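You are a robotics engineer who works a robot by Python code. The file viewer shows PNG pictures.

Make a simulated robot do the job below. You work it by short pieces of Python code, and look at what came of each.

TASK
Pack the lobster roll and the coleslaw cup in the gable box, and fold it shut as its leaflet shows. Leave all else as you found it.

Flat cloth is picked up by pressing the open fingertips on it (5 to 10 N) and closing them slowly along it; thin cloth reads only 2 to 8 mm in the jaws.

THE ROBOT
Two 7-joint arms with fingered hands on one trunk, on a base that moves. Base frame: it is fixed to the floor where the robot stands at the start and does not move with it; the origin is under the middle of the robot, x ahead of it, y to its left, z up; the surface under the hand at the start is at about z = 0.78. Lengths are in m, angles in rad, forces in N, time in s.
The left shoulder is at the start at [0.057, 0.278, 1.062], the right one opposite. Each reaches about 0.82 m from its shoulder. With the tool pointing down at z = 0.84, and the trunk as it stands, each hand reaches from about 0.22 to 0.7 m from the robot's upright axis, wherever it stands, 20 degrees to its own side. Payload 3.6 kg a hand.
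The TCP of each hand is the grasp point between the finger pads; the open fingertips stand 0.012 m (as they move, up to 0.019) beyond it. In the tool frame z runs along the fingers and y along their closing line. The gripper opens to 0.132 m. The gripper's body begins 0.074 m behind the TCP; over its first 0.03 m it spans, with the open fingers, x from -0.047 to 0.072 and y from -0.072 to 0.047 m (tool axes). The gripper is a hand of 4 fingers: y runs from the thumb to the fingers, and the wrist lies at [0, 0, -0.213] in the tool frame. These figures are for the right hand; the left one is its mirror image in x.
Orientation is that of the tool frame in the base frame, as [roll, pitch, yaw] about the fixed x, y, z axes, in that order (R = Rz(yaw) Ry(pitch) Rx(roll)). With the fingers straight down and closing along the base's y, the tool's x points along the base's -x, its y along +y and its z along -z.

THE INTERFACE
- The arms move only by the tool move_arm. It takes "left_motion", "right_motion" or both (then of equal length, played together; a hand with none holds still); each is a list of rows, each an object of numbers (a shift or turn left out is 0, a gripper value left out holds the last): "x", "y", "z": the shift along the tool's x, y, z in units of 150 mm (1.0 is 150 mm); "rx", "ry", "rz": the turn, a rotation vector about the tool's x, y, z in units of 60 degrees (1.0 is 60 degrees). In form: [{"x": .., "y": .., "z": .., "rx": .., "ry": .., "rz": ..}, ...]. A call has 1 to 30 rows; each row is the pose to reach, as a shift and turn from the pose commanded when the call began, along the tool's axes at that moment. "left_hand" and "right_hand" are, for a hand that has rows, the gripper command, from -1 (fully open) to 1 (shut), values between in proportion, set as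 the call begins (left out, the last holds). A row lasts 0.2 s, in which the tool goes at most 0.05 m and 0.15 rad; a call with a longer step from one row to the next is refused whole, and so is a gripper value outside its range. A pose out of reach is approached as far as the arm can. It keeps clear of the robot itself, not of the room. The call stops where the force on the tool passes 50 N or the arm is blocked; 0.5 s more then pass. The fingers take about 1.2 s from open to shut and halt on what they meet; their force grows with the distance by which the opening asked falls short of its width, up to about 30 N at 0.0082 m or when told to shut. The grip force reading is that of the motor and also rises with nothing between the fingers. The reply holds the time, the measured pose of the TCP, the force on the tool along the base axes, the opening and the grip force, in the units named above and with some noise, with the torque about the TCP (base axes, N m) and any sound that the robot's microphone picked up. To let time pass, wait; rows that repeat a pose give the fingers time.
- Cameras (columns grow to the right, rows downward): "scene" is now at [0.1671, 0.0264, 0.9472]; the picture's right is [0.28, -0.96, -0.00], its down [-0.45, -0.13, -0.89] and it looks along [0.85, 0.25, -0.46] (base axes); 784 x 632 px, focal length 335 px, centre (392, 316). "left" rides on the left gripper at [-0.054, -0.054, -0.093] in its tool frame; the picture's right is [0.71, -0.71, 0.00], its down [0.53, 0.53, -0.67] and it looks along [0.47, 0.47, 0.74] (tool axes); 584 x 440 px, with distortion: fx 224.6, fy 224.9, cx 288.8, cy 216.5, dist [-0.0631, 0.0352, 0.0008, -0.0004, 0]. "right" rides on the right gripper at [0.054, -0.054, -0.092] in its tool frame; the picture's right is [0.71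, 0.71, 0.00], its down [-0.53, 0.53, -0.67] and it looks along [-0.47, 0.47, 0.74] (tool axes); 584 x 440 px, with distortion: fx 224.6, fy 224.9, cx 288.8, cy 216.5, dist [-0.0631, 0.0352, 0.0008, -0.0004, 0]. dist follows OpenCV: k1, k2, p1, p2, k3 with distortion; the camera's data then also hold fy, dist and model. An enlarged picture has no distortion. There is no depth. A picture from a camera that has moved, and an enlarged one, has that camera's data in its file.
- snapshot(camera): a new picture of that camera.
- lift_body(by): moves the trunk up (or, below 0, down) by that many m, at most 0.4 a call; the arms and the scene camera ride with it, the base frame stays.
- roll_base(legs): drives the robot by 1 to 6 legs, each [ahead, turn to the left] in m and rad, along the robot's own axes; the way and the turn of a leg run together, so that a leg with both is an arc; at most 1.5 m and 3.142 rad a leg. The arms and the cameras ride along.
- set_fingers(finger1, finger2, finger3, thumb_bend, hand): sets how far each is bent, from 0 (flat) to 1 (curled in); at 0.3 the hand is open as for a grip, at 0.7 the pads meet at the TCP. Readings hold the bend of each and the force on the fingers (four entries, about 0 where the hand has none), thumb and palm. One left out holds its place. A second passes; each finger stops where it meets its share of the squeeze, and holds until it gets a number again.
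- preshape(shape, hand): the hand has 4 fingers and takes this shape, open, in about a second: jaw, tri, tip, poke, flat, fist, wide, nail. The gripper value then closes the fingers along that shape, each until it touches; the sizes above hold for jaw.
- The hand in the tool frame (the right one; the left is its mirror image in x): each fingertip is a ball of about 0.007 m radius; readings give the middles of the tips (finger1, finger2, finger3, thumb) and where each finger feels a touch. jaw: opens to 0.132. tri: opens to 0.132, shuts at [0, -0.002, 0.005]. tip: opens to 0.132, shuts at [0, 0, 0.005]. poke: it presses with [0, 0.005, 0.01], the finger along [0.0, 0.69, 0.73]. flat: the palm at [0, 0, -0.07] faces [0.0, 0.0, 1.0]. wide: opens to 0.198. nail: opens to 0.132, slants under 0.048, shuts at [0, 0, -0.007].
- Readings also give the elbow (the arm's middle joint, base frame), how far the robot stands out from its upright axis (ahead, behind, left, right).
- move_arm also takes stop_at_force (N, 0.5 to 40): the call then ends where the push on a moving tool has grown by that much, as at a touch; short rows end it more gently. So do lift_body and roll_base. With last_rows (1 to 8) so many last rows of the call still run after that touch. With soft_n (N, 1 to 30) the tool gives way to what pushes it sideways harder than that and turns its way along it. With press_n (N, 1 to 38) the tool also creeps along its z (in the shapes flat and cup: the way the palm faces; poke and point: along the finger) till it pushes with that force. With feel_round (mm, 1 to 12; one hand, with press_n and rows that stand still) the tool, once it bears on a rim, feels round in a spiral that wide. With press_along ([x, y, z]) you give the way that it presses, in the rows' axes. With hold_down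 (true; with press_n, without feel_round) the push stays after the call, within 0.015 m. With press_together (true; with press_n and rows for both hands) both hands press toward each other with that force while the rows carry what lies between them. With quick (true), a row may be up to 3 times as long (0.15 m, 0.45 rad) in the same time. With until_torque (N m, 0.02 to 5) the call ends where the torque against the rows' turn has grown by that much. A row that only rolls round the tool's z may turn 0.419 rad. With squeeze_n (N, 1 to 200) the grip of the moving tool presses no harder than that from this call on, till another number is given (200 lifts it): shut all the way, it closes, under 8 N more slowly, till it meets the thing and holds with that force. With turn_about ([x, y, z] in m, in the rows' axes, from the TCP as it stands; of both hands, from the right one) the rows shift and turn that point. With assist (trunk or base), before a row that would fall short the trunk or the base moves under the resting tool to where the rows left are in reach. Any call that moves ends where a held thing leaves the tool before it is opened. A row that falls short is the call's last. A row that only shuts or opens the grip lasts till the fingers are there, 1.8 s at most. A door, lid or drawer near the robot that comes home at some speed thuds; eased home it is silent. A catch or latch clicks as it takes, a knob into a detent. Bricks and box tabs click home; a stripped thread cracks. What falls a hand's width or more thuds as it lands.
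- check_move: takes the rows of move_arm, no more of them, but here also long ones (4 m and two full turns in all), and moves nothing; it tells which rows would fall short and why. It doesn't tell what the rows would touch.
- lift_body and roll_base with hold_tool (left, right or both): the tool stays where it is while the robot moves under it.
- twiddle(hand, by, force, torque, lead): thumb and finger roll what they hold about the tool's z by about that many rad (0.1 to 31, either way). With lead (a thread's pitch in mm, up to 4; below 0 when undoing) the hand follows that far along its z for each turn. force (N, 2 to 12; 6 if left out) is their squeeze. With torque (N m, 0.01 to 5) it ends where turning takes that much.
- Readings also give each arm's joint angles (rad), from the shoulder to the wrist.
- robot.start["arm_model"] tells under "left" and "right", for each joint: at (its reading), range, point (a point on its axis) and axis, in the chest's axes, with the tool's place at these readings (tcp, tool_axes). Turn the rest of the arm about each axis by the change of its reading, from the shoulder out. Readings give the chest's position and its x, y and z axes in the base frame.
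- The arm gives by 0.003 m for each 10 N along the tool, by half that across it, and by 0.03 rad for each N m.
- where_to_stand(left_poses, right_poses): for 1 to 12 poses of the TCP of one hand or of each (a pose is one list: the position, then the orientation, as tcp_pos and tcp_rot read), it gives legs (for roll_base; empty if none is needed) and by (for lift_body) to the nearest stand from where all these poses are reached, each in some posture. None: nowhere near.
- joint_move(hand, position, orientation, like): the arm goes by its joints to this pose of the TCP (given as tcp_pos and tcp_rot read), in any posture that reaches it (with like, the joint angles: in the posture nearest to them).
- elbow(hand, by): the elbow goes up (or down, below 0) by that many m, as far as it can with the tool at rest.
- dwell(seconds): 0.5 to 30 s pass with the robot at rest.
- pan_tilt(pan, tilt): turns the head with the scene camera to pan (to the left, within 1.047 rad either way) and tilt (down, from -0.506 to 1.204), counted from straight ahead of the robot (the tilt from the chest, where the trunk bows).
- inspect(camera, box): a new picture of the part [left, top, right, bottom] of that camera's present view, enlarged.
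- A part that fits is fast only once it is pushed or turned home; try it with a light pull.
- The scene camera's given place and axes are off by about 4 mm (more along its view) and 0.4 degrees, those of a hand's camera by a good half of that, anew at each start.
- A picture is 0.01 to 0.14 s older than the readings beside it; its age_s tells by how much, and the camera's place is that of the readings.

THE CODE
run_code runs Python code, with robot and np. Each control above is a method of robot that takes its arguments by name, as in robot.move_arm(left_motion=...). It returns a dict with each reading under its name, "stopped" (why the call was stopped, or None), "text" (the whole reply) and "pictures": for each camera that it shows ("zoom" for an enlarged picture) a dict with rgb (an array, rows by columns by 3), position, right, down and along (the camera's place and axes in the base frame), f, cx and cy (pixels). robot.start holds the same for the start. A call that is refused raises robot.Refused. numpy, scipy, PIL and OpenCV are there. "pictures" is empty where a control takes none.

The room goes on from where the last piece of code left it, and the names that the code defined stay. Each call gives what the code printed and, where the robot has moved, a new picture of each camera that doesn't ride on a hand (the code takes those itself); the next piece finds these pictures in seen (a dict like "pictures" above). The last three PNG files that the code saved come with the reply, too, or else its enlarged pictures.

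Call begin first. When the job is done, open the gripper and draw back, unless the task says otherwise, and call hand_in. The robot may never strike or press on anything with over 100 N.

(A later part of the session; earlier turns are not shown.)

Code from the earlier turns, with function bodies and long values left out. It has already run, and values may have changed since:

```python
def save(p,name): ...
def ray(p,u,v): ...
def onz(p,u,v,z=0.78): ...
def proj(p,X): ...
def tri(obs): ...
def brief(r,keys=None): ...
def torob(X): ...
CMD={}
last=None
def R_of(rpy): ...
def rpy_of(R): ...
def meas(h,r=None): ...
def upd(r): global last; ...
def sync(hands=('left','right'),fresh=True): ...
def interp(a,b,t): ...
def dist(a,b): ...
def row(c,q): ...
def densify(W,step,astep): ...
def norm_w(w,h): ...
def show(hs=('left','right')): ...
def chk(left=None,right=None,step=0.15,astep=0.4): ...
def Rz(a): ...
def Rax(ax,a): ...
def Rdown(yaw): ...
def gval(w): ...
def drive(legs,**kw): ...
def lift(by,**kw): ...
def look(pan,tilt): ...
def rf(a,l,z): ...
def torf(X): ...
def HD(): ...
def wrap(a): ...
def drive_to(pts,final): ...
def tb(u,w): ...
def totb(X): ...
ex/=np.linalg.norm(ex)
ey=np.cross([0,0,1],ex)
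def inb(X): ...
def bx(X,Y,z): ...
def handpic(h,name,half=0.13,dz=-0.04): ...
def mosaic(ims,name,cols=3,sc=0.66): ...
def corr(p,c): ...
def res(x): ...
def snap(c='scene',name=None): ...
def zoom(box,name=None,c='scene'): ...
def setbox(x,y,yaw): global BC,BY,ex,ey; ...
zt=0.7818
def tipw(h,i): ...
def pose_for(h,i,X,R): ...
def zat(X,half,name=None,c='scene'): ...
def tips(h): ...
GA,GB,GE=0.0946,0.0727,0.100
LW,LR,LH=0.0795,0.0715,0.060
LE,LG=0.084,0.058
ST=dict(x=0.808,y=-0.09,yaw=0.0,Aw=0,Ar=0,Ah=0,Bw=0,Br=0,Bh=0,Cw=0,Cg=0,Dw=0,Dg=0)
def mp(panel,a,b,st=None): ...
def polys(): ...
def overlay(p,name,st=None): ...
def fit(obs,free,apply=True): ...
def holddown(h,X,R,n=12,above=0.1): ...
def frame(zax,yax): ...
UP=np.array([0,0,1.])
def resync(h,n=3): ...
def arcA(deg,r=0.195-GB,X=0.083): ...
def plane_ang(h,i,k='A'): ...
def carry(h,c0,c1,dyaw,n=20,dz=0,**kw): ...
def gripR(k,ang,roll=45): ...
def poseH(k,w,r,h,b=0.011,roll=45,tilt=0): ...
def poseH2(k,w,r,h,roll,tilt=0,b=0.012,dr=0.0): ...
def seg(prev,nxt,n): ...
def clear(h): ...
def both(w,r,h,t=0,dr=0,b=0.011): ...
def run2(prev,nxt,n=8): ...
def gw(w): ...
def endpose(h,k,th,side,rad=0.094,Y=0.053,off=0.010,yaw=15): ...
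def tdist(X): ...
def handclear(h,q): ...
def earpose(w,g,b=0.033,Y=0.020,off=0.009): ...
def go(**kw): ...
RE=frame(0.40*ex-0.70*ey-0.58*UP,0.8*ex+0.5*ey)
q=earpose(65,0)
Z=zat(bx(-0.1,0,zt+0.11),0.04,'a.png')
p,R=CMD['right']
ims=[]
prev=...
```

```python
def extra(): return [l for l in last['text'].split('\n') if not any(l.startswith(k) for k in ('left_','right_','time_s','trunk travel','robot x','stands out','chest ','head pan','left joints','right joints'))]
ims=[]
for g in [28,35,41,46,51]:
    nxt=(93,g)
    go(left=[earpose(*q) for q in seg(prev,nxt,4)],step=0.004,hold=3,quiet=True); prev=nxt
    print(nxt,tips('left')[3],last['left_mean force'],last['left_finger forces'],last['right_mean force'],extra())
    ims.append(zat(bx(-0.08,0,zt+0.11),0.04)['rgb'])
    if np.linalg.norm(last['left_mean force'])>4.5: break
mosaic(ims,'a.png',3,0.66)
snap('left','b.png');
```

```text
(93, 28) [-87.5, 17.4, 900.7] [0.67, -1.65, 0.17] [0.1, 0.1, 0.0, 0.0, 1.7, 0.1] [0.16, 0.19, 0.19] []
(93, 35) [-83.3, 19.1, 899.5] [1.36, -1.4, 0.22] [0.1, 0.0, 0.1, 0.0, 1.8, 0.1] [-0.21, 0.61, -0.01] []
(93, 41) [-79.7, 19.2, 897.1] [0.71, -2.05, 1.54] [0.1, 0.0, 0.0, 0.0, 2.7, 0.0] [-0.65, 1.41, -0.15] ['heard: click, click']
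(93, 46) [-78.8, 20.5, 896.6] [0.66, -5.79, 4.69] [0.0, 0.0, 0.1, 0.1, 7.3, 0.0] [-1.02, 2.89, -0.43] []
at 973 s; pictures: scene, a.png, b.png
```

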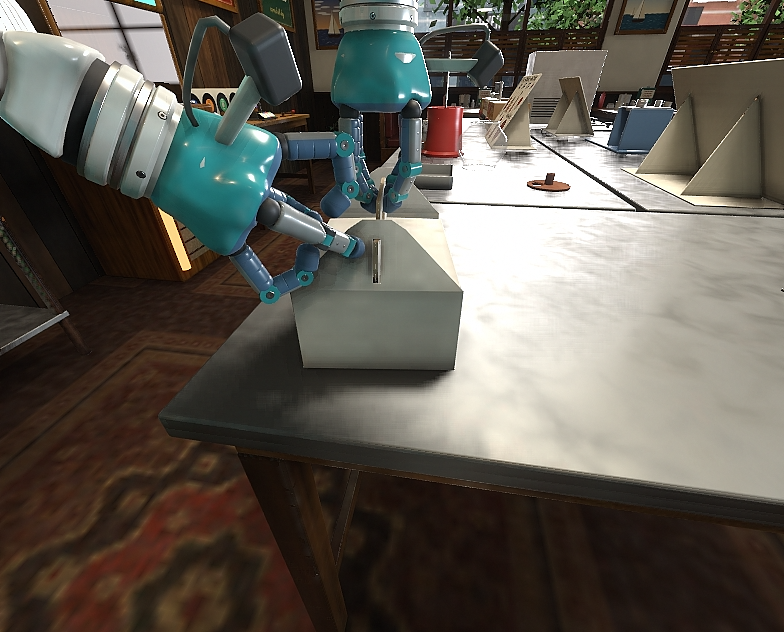

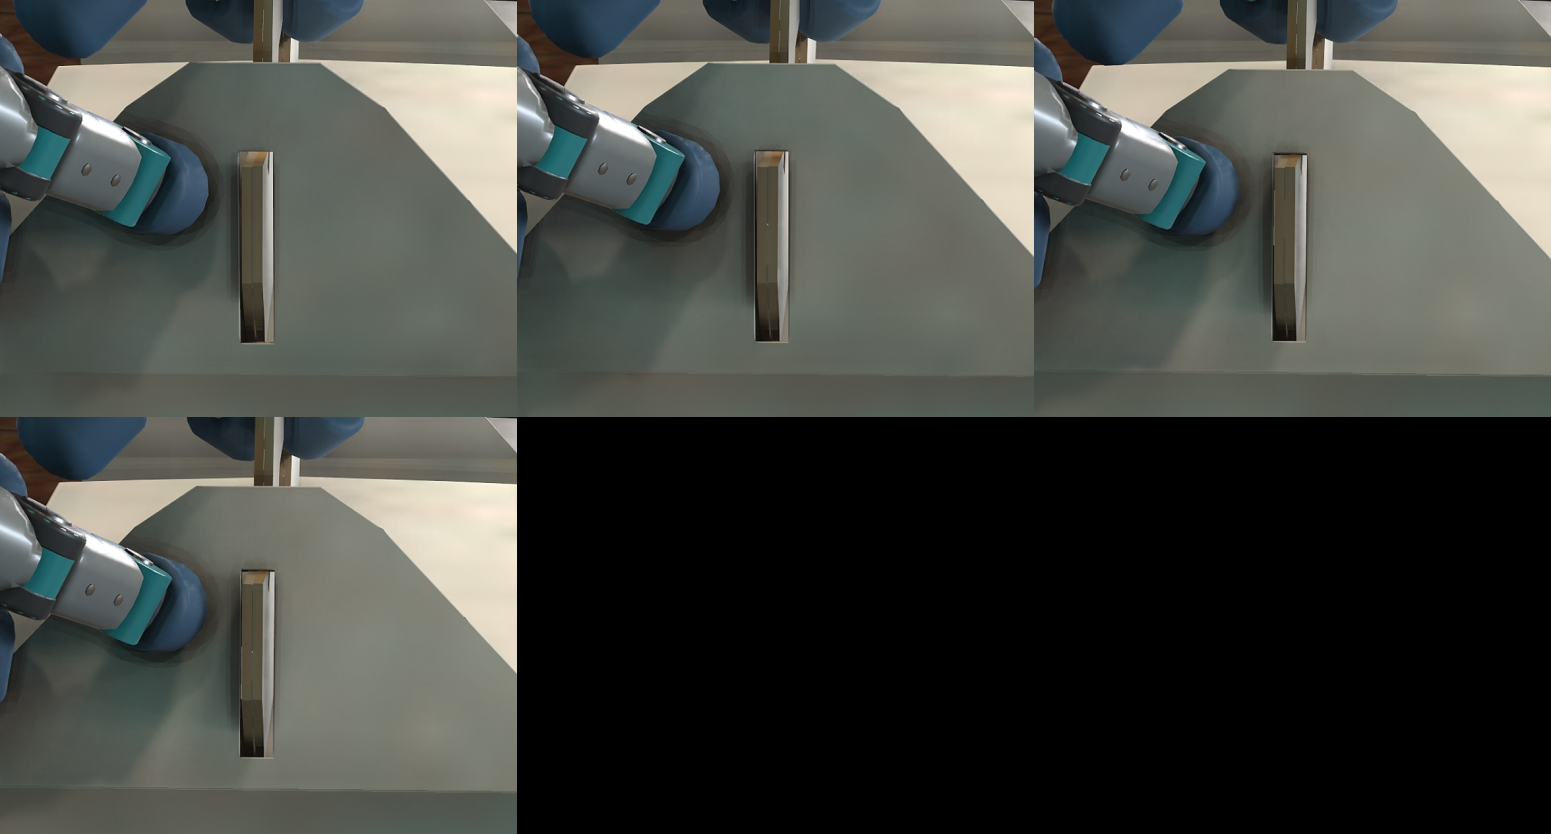

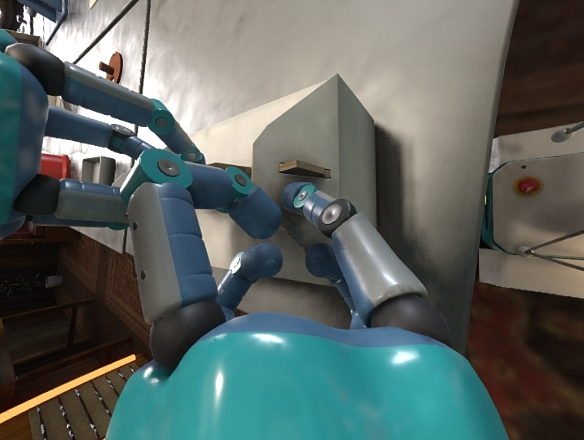

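```python
go(left=earpose(93,42.5),step=0.001,hold=2,quiet=True); print(last['left_mean force'],extra())
upd(robot.dwell(seconds=15)); print(last['left_mean force'],extra())
for g in [36,28,15]:
    go(left=earpose(93,g),step=0.002,hold=2,quiet=True); print(g,last['left_mean force'],last['left_finger forces'],extra())
p,R=CMD['left']
go(left=[(p-ex*0.02+ey*0.03+UP*0.01,R),(rf(0.42,0.3,0.95),R)],step=0.015)
Z=zat(bx(-0.06,0,zt+0.08),0.1,'a.png')
snap('right','b.png');
```

```text
[1.26, -3.02, 1.34] []
[1.57, -2.47, 1.7] []
36 [-0.21, -0.89, 0.34] [0.1, 0.0, 0.1, 0.0, 0.8, 0.1] []
28 [-0.15, -0.35, -0.03] [0.0, 0.0, 0.1, 0.0, 0.2, 0.1] []
15 [0.23, -0.57, -0.08] [0.0, 0.1, 0.1, 0.0, 0.2, 0.0] []
left p [ 0.3899 -0.2832  0.9505] err [0.0011 0.0001 0.0005] aerr 0.004 F [-0.1, -0.8, 0.1] w 0.0 ff [0.1, 0.0, 0.0, 0.1, 0.0, 0.1]
  >> ["left joints allow a turn about the tool's z of: [0.873, -5.411]"]
at 998 s; pictures: scene, a.png, b.png
```

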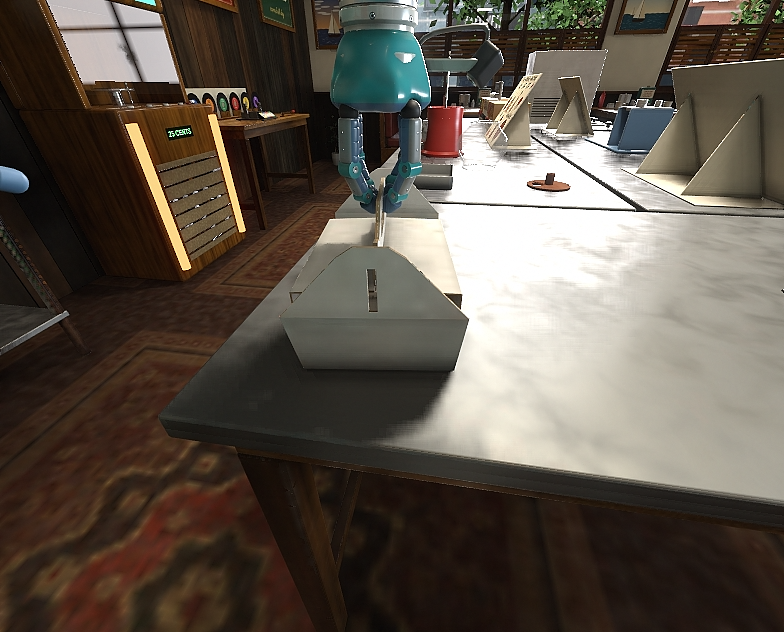

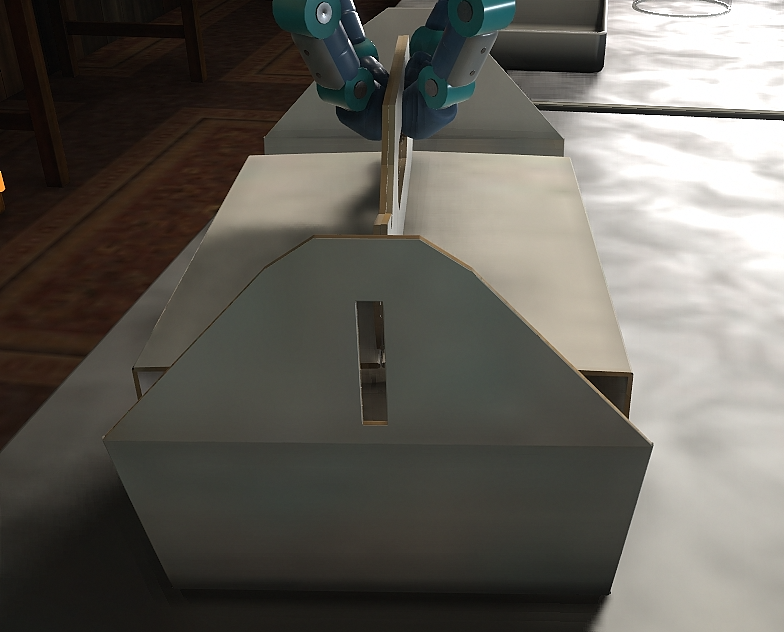

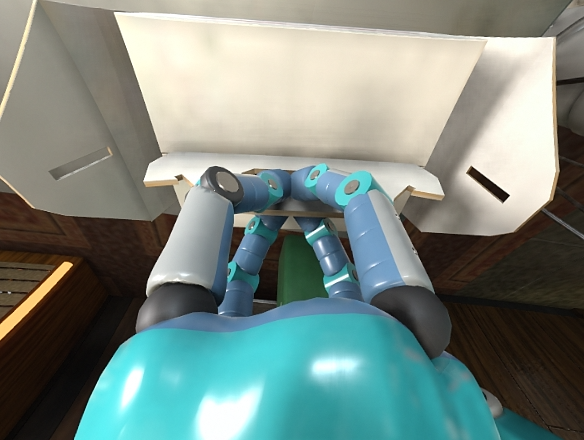

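```python
ST.update(Cg=22)
fit([(Z,[('Cw',.072,LE,103,440),('Cw',-.072,LE,653,445),('Bw',-GA,LW,134,368),('Aw',-GA,LW,632,373),('Bw',GA,LW,248,156),('Aw',GA,LW,569,158),('Cg',.012,.058,312,236),('Cg',-.012,.058,419,236),('Cw',-.0725,0,609,590)])],['x','y','yaw','Cw','Cg'])
def eargrip(w,g,roll,tilt=40,Y=0.030,b=0.019,lag=0):
    st=dict(ST); st.update(Cw=w,Cg=g); a=np.radians(w+g+lag); d=-ex*np.cos(a)+UP*np.sin(a); n=ex*np.sin(a)+UP*np.cos(a)
    t=np.radians(tilt); R=frame(-(d*np.cos(t)+ey*np.sin(t)),n)@Rz(np.radians(roll))
    return (mp('Cg',Y,b,st)-n*0.001-R[:,2]*0.005,R)
def spheres(h,q,r=0.007):
    p,R=q; s=-1 if h=='left' else 1
    L=[([s*0.064,-0.064,-0.10],0.028),([0,0,-0.10],0.05),([0,0,-0.16],0.04),([0,0,-0.213],0.055)]
    for dx,dy in [(1,0),(0,1),(-1,0),(0,-1)]:
        L+=[([dx*r,dy*r,0.005],0.008),([dx*(0.031+r*0.55),dy*(0.031+r*0.55),-0.03],0.011)]
    return [(p+R@np.array(v),rr) for v,rr in L]
def boxpts():
    st=dict(ST); P=[]
    for pan,pts in polys():
        if pan[0] in 'AB':
            for i in range(len(pts)):
                a,b=np.array(pts[i]),np.array(pts[(i+1)%len(pts)]); P+=[mp(pan,*(a+(b-a)*t),st) for t in np.linspace(0,1,12)]
    return np.array(P)
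BP=boxpts()
def room(q,r=0.007):
    S=spheres('left',q,r); Hs=spheres('right',meas('right'))
    return dict(box=round(min(np.linalg.norm(BP-c,axis=1).min()-rr for c,rr in S),3),hand=round(min(np.linalg.norm(c-c2)-rr-r2 for c,rr in S for c2,r2 in Hs),3),table=round(min(c[2]-rr for c,rr in S)-0.78,3))
upd(robot.preshape(shape='jaw',hand='left')); go(left=CMD['left'],lg=gval(0.035),hold=4,quiet=True); resync('left',2)
for roll in (45,135,225,315):
    q0=eargrip(66,22,roll); print(roll,'cam',[round(float(v@(q0[1]@[-0.054,-0.054,0])),3) for v in (ex,ey,UP)],room(q0,0.025),room(eargrip(55,45,roll)),room(eargrip(42,78,roll,lag=5)))
    chk(left=[(q0[0]-q0[1][:,2]*0.09,q0[1]),q0,eargrip(55,45,roll),eargrip(42,78,roll,lag=5)])
```

```text
{'x': 0.6142, 'y': -0.1091, 'yaw': 1.9429, 'Cw': 69.193, 'Cg': 18.0654} res [-3.4 -0.3  0.7 -0.6 -0.9  0.1  3.7 -1.3 -0.8 -0.   1.3 -1.1 -0.4 -0.3
 -0.1  0.2  0.5 -1.5]
45 cam [-0.076, -0.0, -0.003] {'box': np.float64(0.015), 'hand': np.float64(0.064), 'table': np.float64(0.078)} {'box': np.float64(0.018), 'hand': np.float64(0.073), 'table': np.float64(0.078)} {'box': np.float64(0.01), 'hand': np.float64(0.055), 'table': np.float64(0.059)}
every row is in reach
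left fingertips at the last pose, as now bent (base frame): [[0.657, -0.266, 0.875], [0.647, -0.24, 0.855], [0.627, -0.261, 0.838], [0.637, -0.287, 0.857]]
135 cam [0.002, 0.059, -0.049] {'box': np.float64(0.015), 'hand': np.float64(0.064), 'table': np.float64(0.078)} {'box': np.float64(0.018), 'hand': np.float64(0.073), 'table': np.float64(0.078)} {'box': np.float64(0.01), 'hand': np.float64(0.055), 'table': np.float64(0.059)}
left hand would fall short: row 3, 4, 5, 6, 7, 8, 9, 10, 11 (row 3: joint 7 at its end (1 is at the shoulder); short by 0.01 m and 0.175 rad; another posture of the arm reaches the last pose; with assist the robot looks for a place from which the rows are in reach)
left fingertips at the last pose, as now bent (base frame): [[0.637, -0.287, 0.857], [0.657, -0.266, 0.875], [0.647, -0.24, 0.855], [0.627, -0.261, 0.838]]
225 cam [0.076, -0.0, 0.003] {'box': np.float64(0.015), 'hand': np.float64(0.043), 'table': np.float64(0.078)} {'box': np.float64(0.018), 'hand': np.float64(0.04), 'table': np.float64(0.078)} {'box': np.float64(-0.001), 'hand': np.float64(0.055), 'table': np.float64(0.059)}
every row is in reach
left fingertips at the last pose, as now bent (base frame): [[0.627, -0.261, 0.838], [0.637, -0.287, 0.857], [0.657, -0.266, 0.875], [0.647, -0.24, 0.855]]
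315 cam [-0.002, -0.059, 0.049] {'box': np.float64(0.015), 'hand': np.float64(0.064), 'table': np.float64(0.078)} {'box': np.float64(0.018), 'hand': np.float64(0.052), 'table': np.float64(0.078)} {'box': np.float64(0.01), 'hand': np.float64(0.017), 'table': np.float64(0.059)}
every row is in reach
left fingertips at the last pose, as now bent (base frame): [[0.647, -0.24, 0.855], [0.627, -0.261, 0.838], [0.637, -0.287, 0.857], [0.657, -0.266, 0.875]]
at 1004 s; pictures: scene
```

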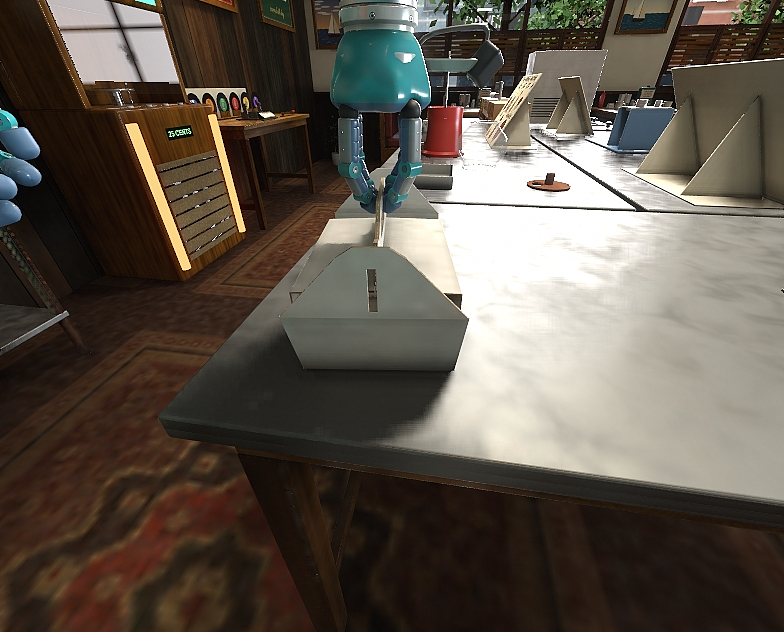

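```python
q0=eargrip(69,18,45)
go(left=[(q0[0]-q0[1][:,2]*0.10,q0[1])],step=0.02,hold=2)
resync('left',3)
go(left=[(q0[0]-q0[1][:,2]*0.05,q0[1]),q0],step=0.008,hold=2)
print(tips('left'))
snap('left','b.png')
if max(last['left_finger forces'])<1:
    go(left=CMD['left'],lg=1,hold=8,squeeze_n=15)
    print(tips('left'),last['left_mean force'])
Z=zat(bx(-0.12,0.02,zt+0.09),0.08,'a.png')
```

```text
left p [ 0.5739 -0.2717  0.9609] err [ 0.0009 -0.0002  0.0014] aerr 0.002 F [0.1, -0.2, 0.3] w 0.0341 ff [0.0, 0.0, 0.1, 0.1, 0.0, 0.1]
  >> ["left joints allow a turn about the tool's z of: [0.175, -5.76]"]
left p [ 0.6305 -0.2448  0.8822] err [-0.0009 -0.0004 -0.0008] aerr 0.006 F [0.8, 0.3, -0.4] w 0.0341 ff [0.0, 0.0, 0.0, 0.1, 0.1, 0.0]
  >> ["left joints allow a turn about the tool's z of: [0.349, -6.109]"]
[[-149.3, 17.9, 888.6], [-115.6, 18.0, 890.0], [-113.9, 44.6, 867.6], [-149.0, 43.3, 866.4]]
left p [ 0.6305 -0.2444  0.8823] err [-0.0009 -0.     -0.0007] aerr 0.002 F [-0.1, 0.8, 0.1] w 0.0004 ff [14.2, 14.9, 13.6, 0.0, 17.7, 0.1]
  >> ["left joints allow a turn about the tool's z of: [0.349, -6.109]"]
[[-137.3, 27.2, 880.5], [-126.6, 27.5, 882.4], [-125.6, 35.9, 874.6], [-136.0, 33.8, 875.5]] [0.06, 0.5, 0.1]
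at 1016 s; pictures: scene, b.png, a.png
```

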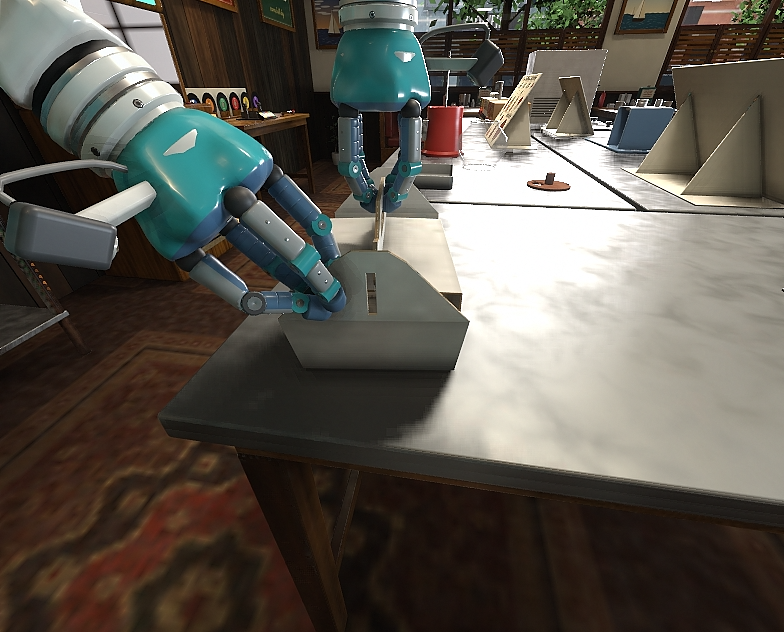

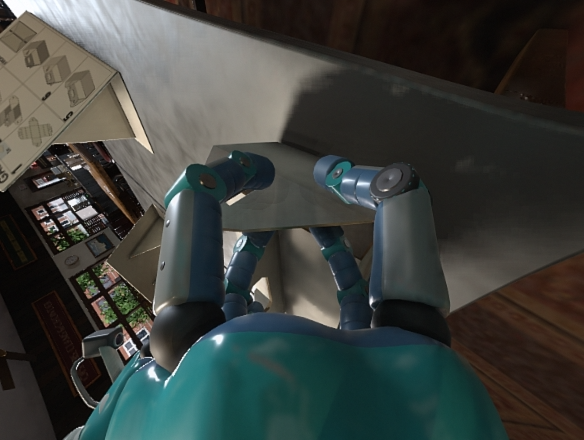

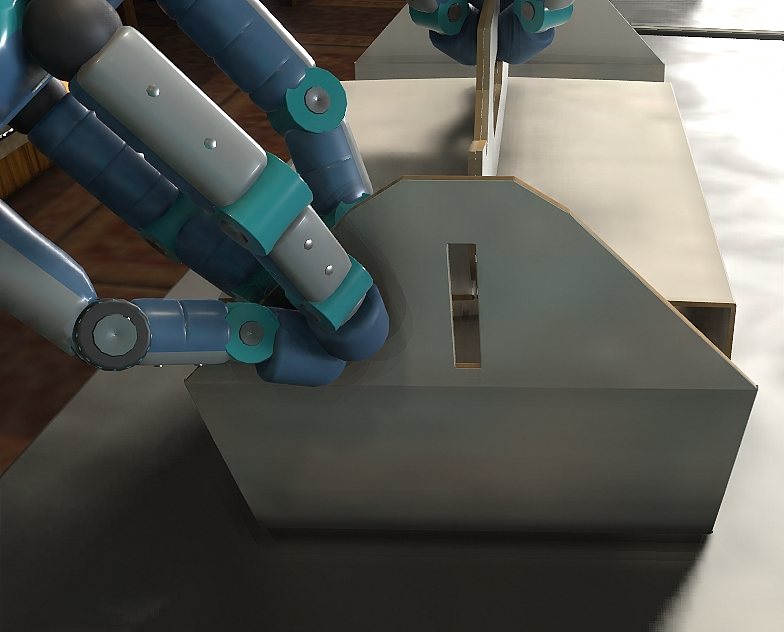

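```python
def crease_ear(start):
    prev=start; ims=[]
    for nxt in [(57,36,2),(48,56,4),(42,76,4)]:
        go(left=[eargrip(w,g,45,lag=l) for w,g,l in seg(prev,nxt,7)],step=0.006,hold=4,quiet=True); prev=nxt
        print(nxt,last['left_mean force'],last['left_finger forces'],last['left_moment'],last['right_mean force'],extra())
        Z=zat(bx(-0.12,0.02,zt+0.07),0.09); st=dict(ST); st.update(Cw=nxt[0],Cg=nxt[1])
        ims.append(overlay(Z,'c.png',st))
        if np.linalg.norm(last['left_mean force'])>7: break
    mosaic(ims,'c.png',3,0.66)
    return prev
prev=crease_ear((69,18,0))
snap('right','b.png');
```

```text
(57, 36, 2) [-0.45, 1.49, 0.09] [16.2, 15.8, 16.3, 0.0, 18.3, 0.1] [0.09, 0.04, 0.02] [0.38, -1.0, 0.36] []
(48, 56, 4) [-0.29, 1.72, 0.0] [17.1, 15.6, 17.7, 0.0, 18.1, 0.1] [0.08, 0.05, -0.01] [0.72, -1.93, 0.22] []
(42, 76, 4) [-0.71, 2.54, 0.17] [17.5, 17.0, 18.5, 0.0, 18.7, 0.0] [0.09, 0.09, 0.04] [0.71, -1.41, 0.66] []
at 1024 s; pictures: scene, c.png, b.png
```

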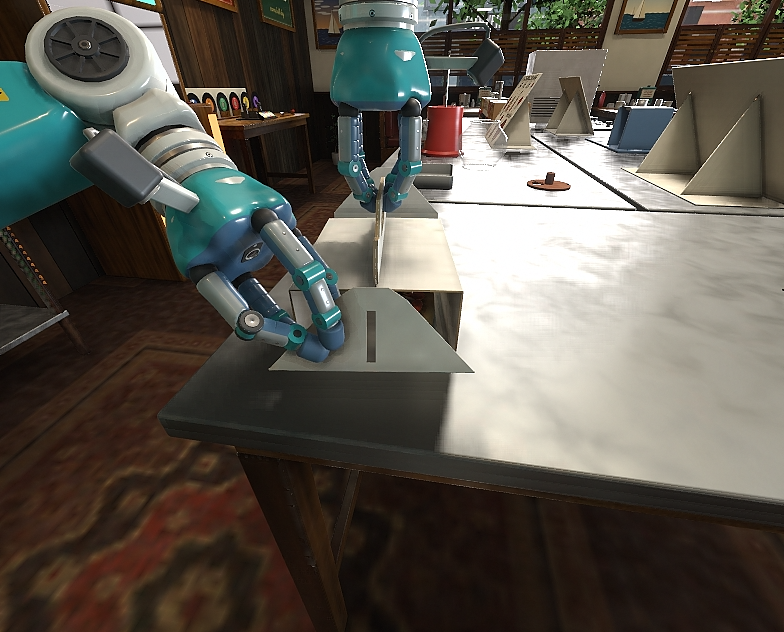

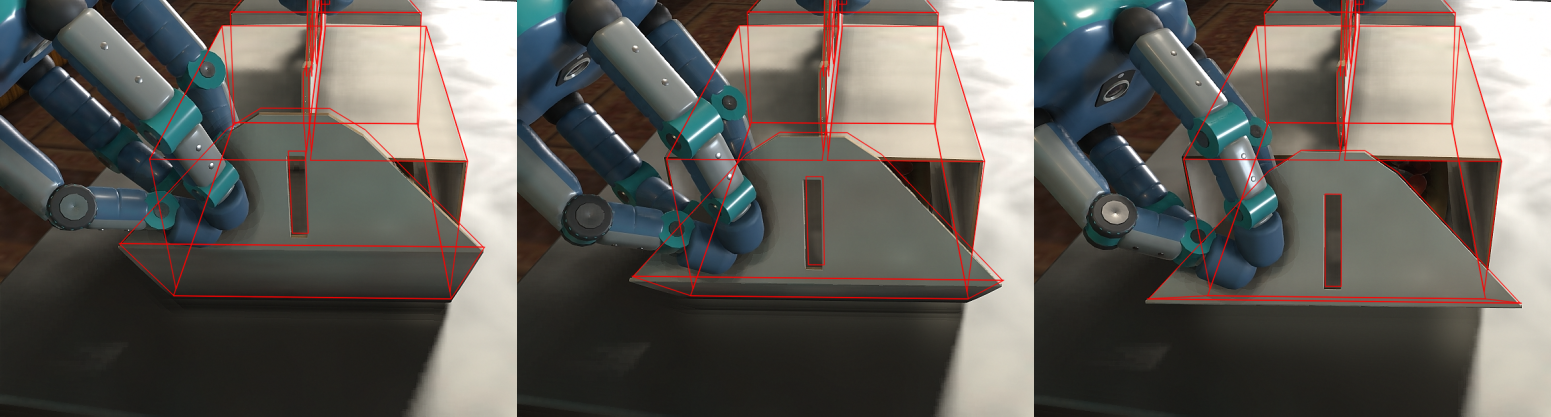

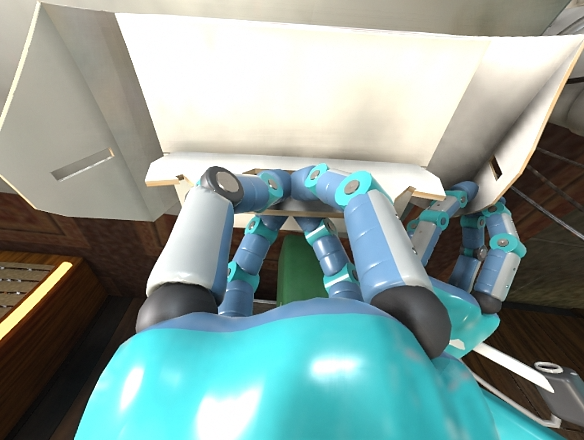

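```python
def release_ear(prev):
    upd(robot.dwell(seconds=12))
    go(left=[eargrip(w,g,45,lag=l) for w,g,l in seg(prev,(54,50,0),6)],step=0.006,hold=2,quiet=True)
    print(room(CMD['left'],0.02))
    go(left=CMD['left'],lg=gval(0.028),hold=5,quiet=True)
    p,R=CMD['left']
    go(left=[(p-R[:,2]*0.07,R),(p-R[:,2]*0.07+ey*0.12,R)],step=0.01)
release_ear(prev)
Z=zat(bx(-0.09,0,zt+0.08),0.09,'a.png')
snap('right','b.png');
```

```text
{'box': np.float64(0.011), 'hand': np.float64(0.069), 'table': np.float64(0.068)}
left p [ 0.4765 -0.3043  0.9256] err [-0.001  -0.0003  0.0014] aerr 0.004 F [0.2, -0.3, 0.0] w 0.029 ff [0.0, 0.1, 0.0, 0.0, 0.1, 0.1]
  >> ["left joints allow a turn about the tool's z of: [0.0, -6.283]"]
at 1045 s; pictures: scene, a.png, b.png
```

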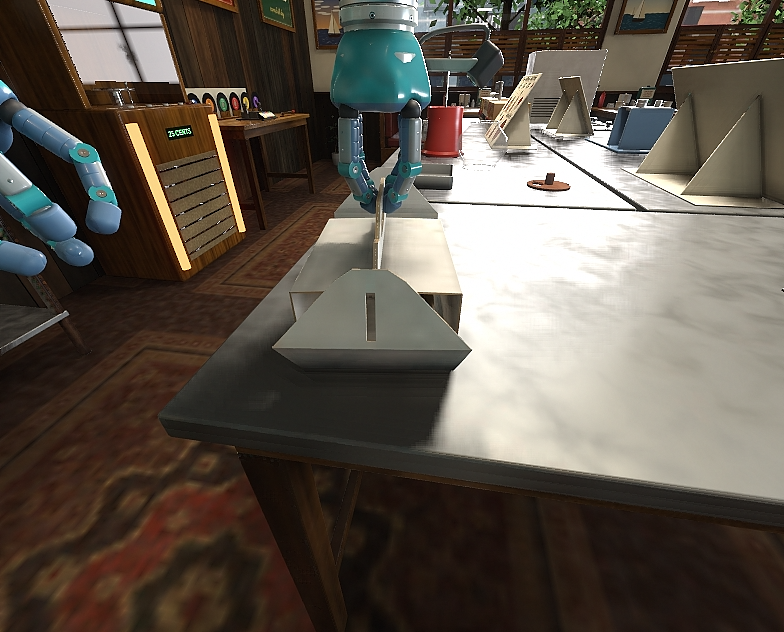

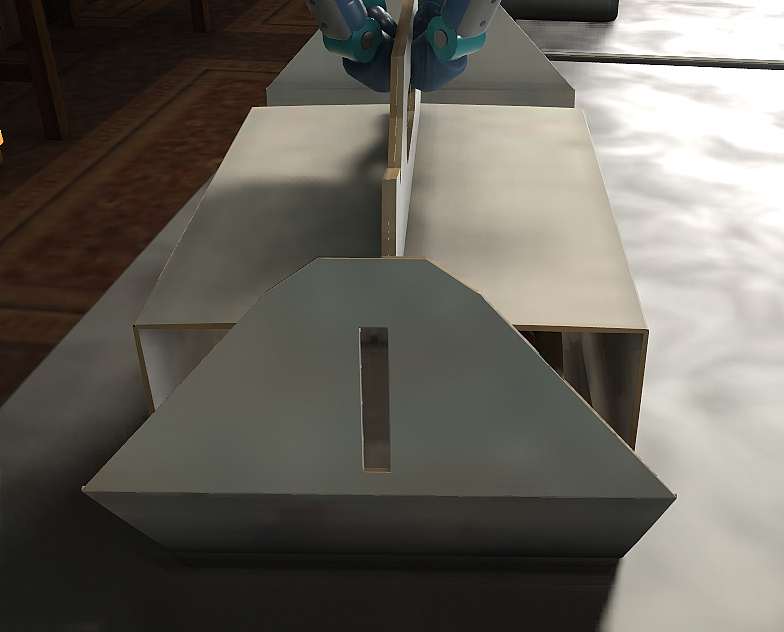

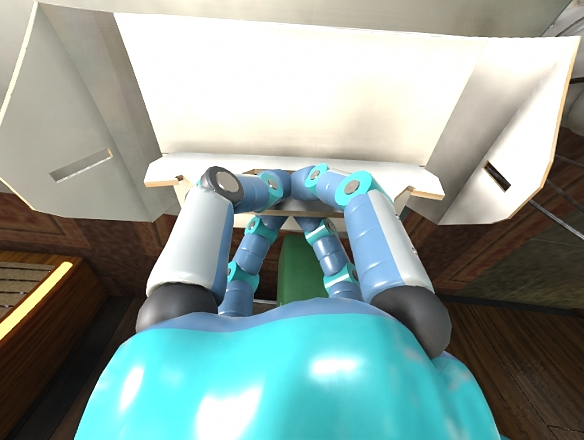

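```python
ST.update(Cw=55,Cg=52)
fit([(Z,[('Cw',.072,LE,83,490),('Cw',-.072,LE,676,496),('Bw',-GA,LW,134,326),('Aw',-GA,LW,648,329),('Bw',GA,LW,251,107),('Aw',GA,LW,583,109),('Cg',.012,.058,319,257),('Cg',-.012,.058,425,259),('Cw',-.0725,0,622,555)])],['x','y','yaw','Cw','Cg'])
p,R=CMD['left']
RE=frame(0.40*ex-0.70*ey-0.58*UP,0.8*ex+0.5*ey)
go(left=(rf(0.42,0.27,0.95),RE),step=0.02)
upd(robot.preshape(shape='poke',hand='left')); upd(robot.dwell(seconds=0.5)); resync('left',2)
w0,g0=ST['Cw'],ST['Cg']
q=earpose(w0-5,g0,b=0.013,Y=0.024)
W=[(q[0]+ey*0.07+UP*0.02,RE),q]
r=chk(left=W+[earpose(75,50,b=0.013,Y=0.024),earpose(93,42,b=0.013,Y=0.024)])
if 'every row' in r['text']:
    go(left=W[0],step=0.015,hold=2); resync('left',3); go(left=q,step=0.008,hold=2)
    go(left=[earpose(w,g0,b=0.013,Y=0.024) for w in np.linspace(w0-5,76,10)[1:]],step=0.006,hold=3)
    Z=zat(bx(-0.1,0,zt+0.11),0.045,'a.png'); snap('right','b.png')
```

```text
{'x': 0.6143, 'y': -0.1098, 'yaw': 1.9424, 'Cw': 52.3015, 'Cg': 50.0963} res [-2.2  0.1  1.4  0.5 -1.3 -0.8  2.1  0.   0.1  0.4  0.2 -0.6 -2.1  0.2
  1.2 -1.2  1.2 -2.7]
left p [ 0.415  -0.2731  0.9497] err [-0.002  -0.0002 -0.0003] aerr 0.003 F [0.4, -0.5, 0.0] w 0.029 ff [0.1, 0.1, 0.1, 0.0, 0.0, 0.0]
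  >> ["left joints allow a turn about the tool's z of: [0.873, -5.061]"]
every row is in reach
left fingertips at the last pose, as now bent (base frame): [[0.616, -0.215, 0.916], [0.594, -0.211, 0.9], [0.603, -0.233, 0.885], [0.626, -0.204, 0.882]]
left p [ 0.5859 -0.2986  0.8821] err [0.002  0.0009 0.0002] aerr 0.002 F [-0.1, 0.3, 1.0] w 0.0001 ff [0.1, 0.1, 0.1, 0.0, 0.0, 0.0]
  >> ["left joints allow a turn about the tool's z of: [1.571, -2.967]"]
left p [ 0.6479 -0.2748  0.8612] err [-0.0012 -0.0007 -0.0007] aerr 0.002 F [-0.2, -0.4, 0.2] w 0.0001 ff [0.0, 0.0, 0.0, 0.0, 0.0, 0.1]
  >> ["left joints allow a turn about the tool's z of: [2.443, -1.92]"]
left p [ 0.631  -0.2316  0.8828] err [-0.002   0.0013 -0.0006] aerr 0.002 F [-0.4, 0.6, 0.3] w 0.0001 ff [0.1, 0.1, 0.0, 0.1, 0.2, 0.1]
  >> ["left joints allow a turn about the tool's z of: [2.618, -2.094]"]
at 1063 s; pictures: scene, a.png, b.png
```

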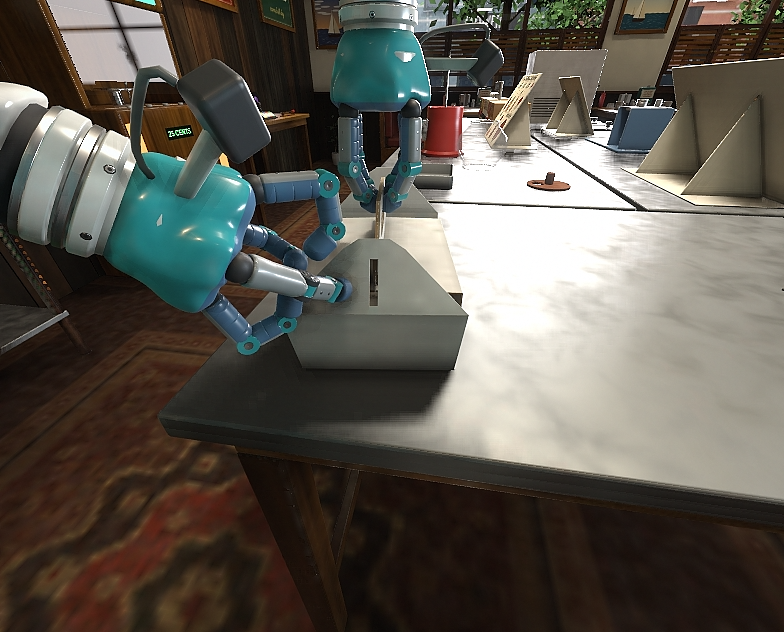

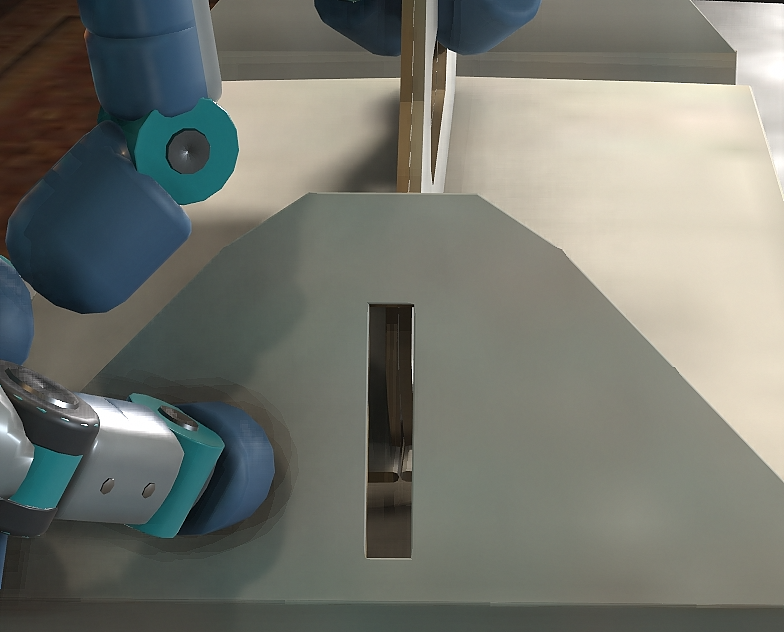

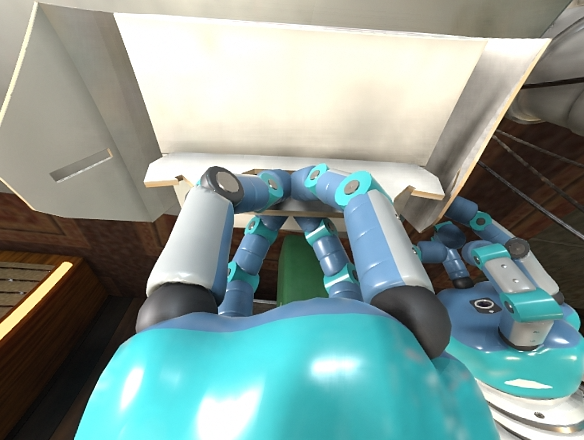

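```python
p,R=CMD['right']
go(right=(p+ey*0.0005,R),hold=1,quiet=True)
prev=(76,g0); ims=[]
for nxt in [(81,44),(85,40),(89,39),(92,41),(94,43)]:
    go(left=[earpose(w,g,b=0.013,Y=0.024) for w,g in seg(prev,nxt,4)],step=0.004,hold=3,quiet=True); prev=nxt
    print(nxt,tips('left')[3],last['left_mean force'],last['left_finger forces'],last['right_mean force'],extra())
    ims.append(zat(bx(-0.085,0,zt+0.11),0.04)['rgb'])
    if np.linalg.norm(last['left_mean force'])>4: break
mosaic(ims,'a.png',3,0.66)
zoom([380,110,560,250],'b.png','right');
```

```text
(81, 44) [-114.2, 27.2, 878.9] [0.69, -1.77, 2.18] [0.0, 0.0, 0.0, 0.1, 3.1, 0.0] [-0.54, 0.46, 0.41] []
(85, 40) [-108.1, 25.5, 884.0] [1.42, -2.7, 3.27] [0.0, 0.1, 0.0, 0.0, 3.8, 0.0] [-0.91, 1.19, 0.1] []
at 1067 s; pictures: scene, a.png, b.png
```

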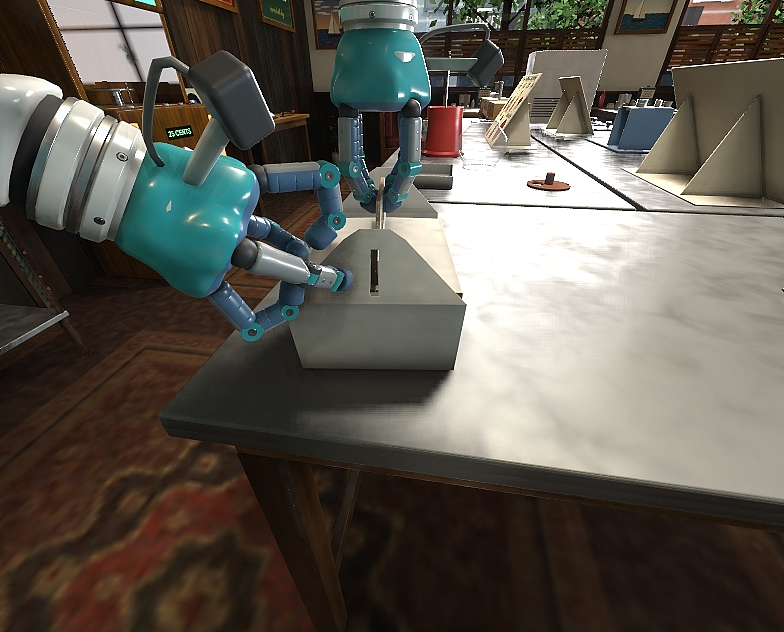

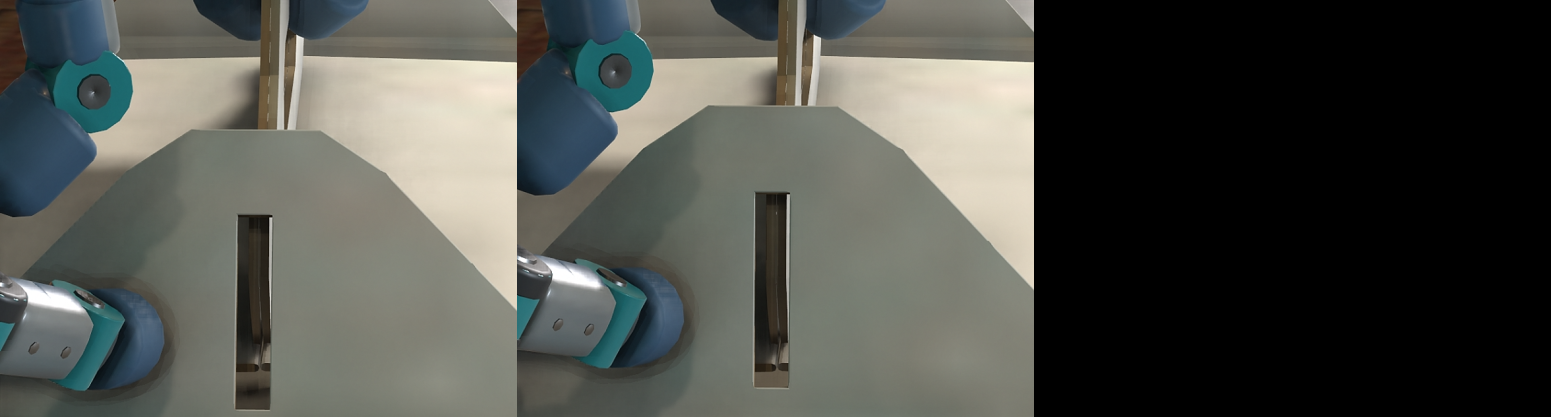

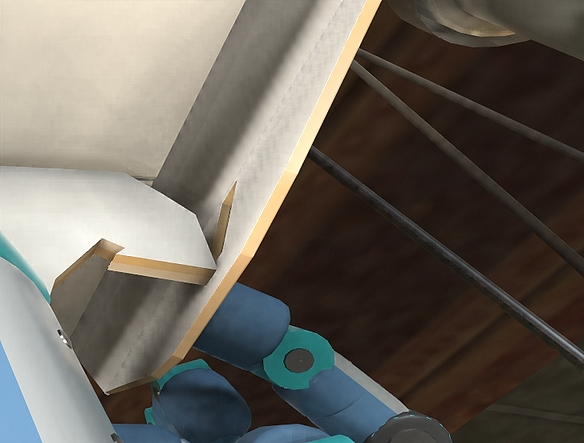

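```python
p,R=CMD['right']
go(right=(p+ey*0.0006,R),hold=1,quiet=True)
ims=[]
for nxt in [(87,36),(89,35),(91,37),(93,40)]:
    go(left=[earpose(w,g,b=0.013,Y=0.024) for w,g in seg(prev,nxt,3)],step=0.004,hold=3,quiet=True); prev=nxt
    print(nxt,tips('left')[3],last['left_mean force'],last['left_finger forces'],last['right_mean force'],extra())
    ims.append(zoom([380,110,560,250],None,'right')['rgb'])
    if np.linalg.norm(last['left_mean force'])>7: break
mosaic(ims,'b.png',2,0.8)
zat(bx(-0.085,0,zt+0.11),0.04,'a.png');
```

```text
(87, 36) [-106.8, 26.4, 883.2] [1.67, -4.57, 6.96] [0.0, 0.0, 0.0, 0.0, 7.7, 0.0] [-0.33, 2.96, 0.09] []
at 1070 s; pictures: scene, b.png, a.png
```

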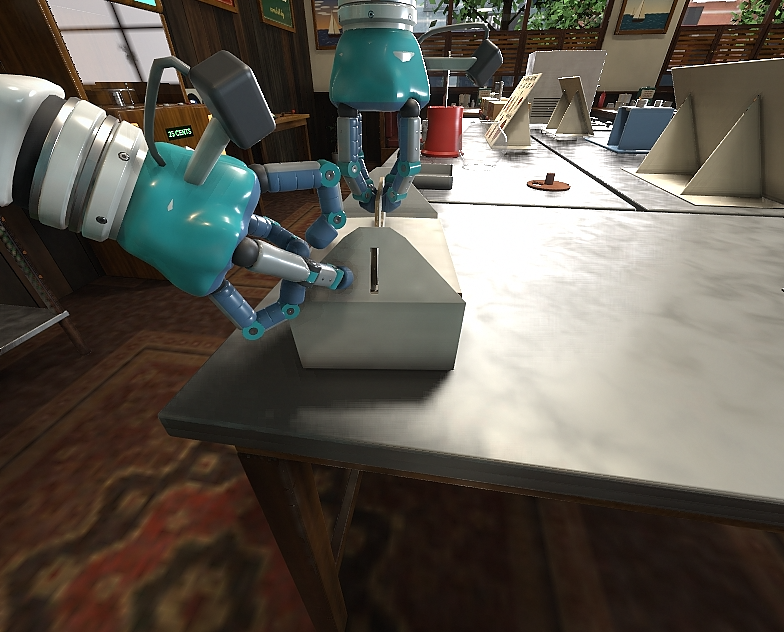

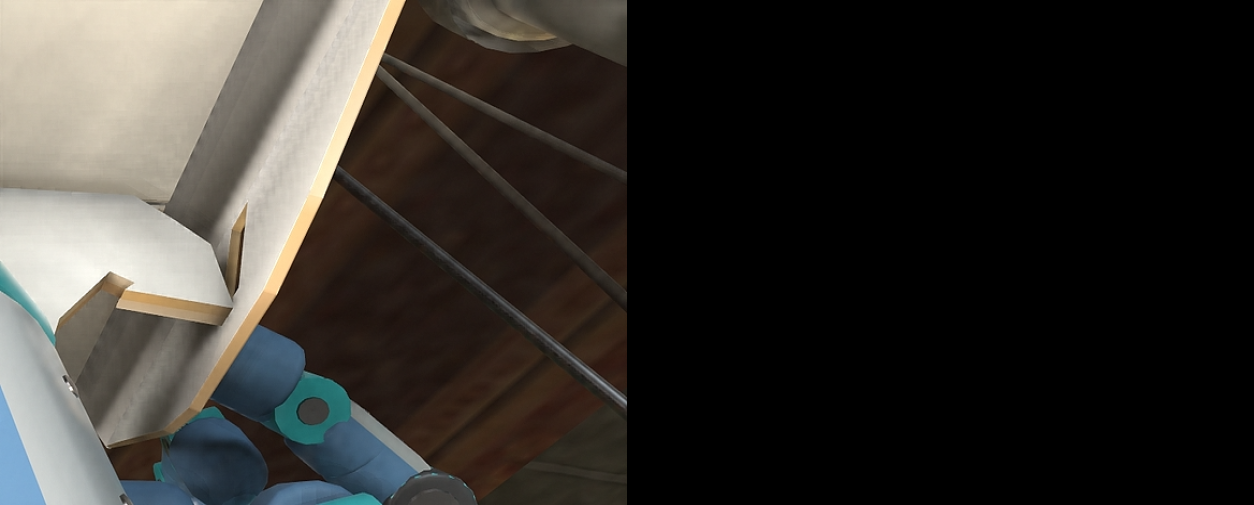

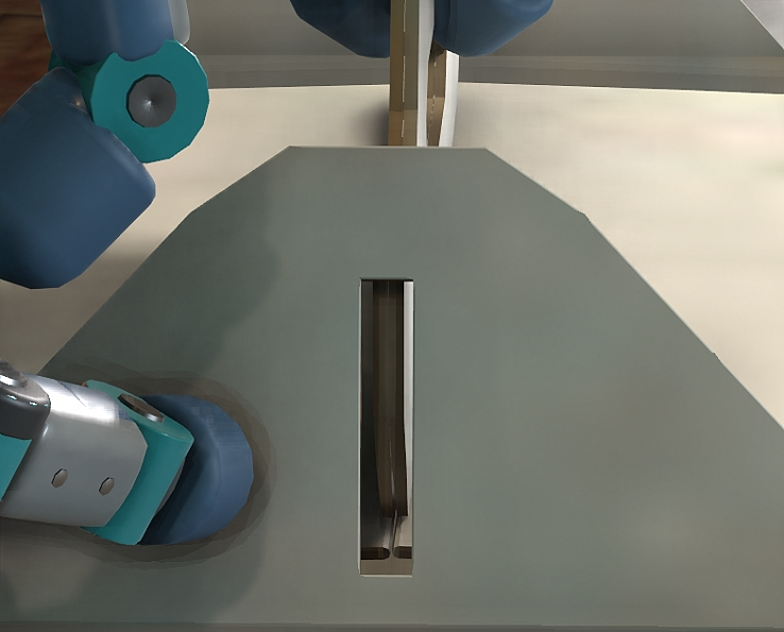

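```python
ims=[]
prev=(87,36,0.013)
for nxt in [(87.5,36,0.017),(89.5,36,0.019),(91.5,38,0.020),(93,41,0.021)]:
    go(left=[earpose(w,g,b=b,Y=0.024) for w,g,b in seg(prev,nxt,3)],step=0.004,hold=3,quiet=True); prev=nxt
    print(nxt,tips('left')[3],last['left_mean force'],last['left_finger forces'],last['right_mean force'],extra())
    ims.append(zoom([380,110,560,250],None,'right')['rgb'])
    if np.linalg.norm(last['left_mean force'])>10: break
mosaic(ims,'b.png',2,0.8)
zat(bx(-0.085,0,zt+0.11),0.04,'a.png');
```

```text
(87.5, 36, 0.017) [-104.0, 24.1, 883.5] [1.67, -3.08, 3.1] [0.0, 0.0, 0.0, 0.1, 4.3, 0.0] [-1.01, 2.48, -0.06] []
(89.5, 36, 0.019) [-95.7, 24.8, 885.5] [0.04, -0.21, 0.17] [0.0, 0.0, 0.0, 0.0, 0.0, 0.1] [-0.72, 1.0, -0.17] []
(91.5, 38, 0.02) [-91.6, 24.9, 885.8] [0.39, -0.73, -0.05] [0.0, 0.1, 0.1, 0.1, 0.5, 0.0] [-0.52, 0.8, 0.29] []
(93, 41, 0.021) [-89.1, 26.3, 886.1] [0.82, -2.72, 1.0] [0.1, 0.0, 0.0, 0.0, 2.9, 0.0] [-0.51, 1.23, -0.04] ['heard: click, click']
at 1077 s; pictures: scene, b.png, a.png
```

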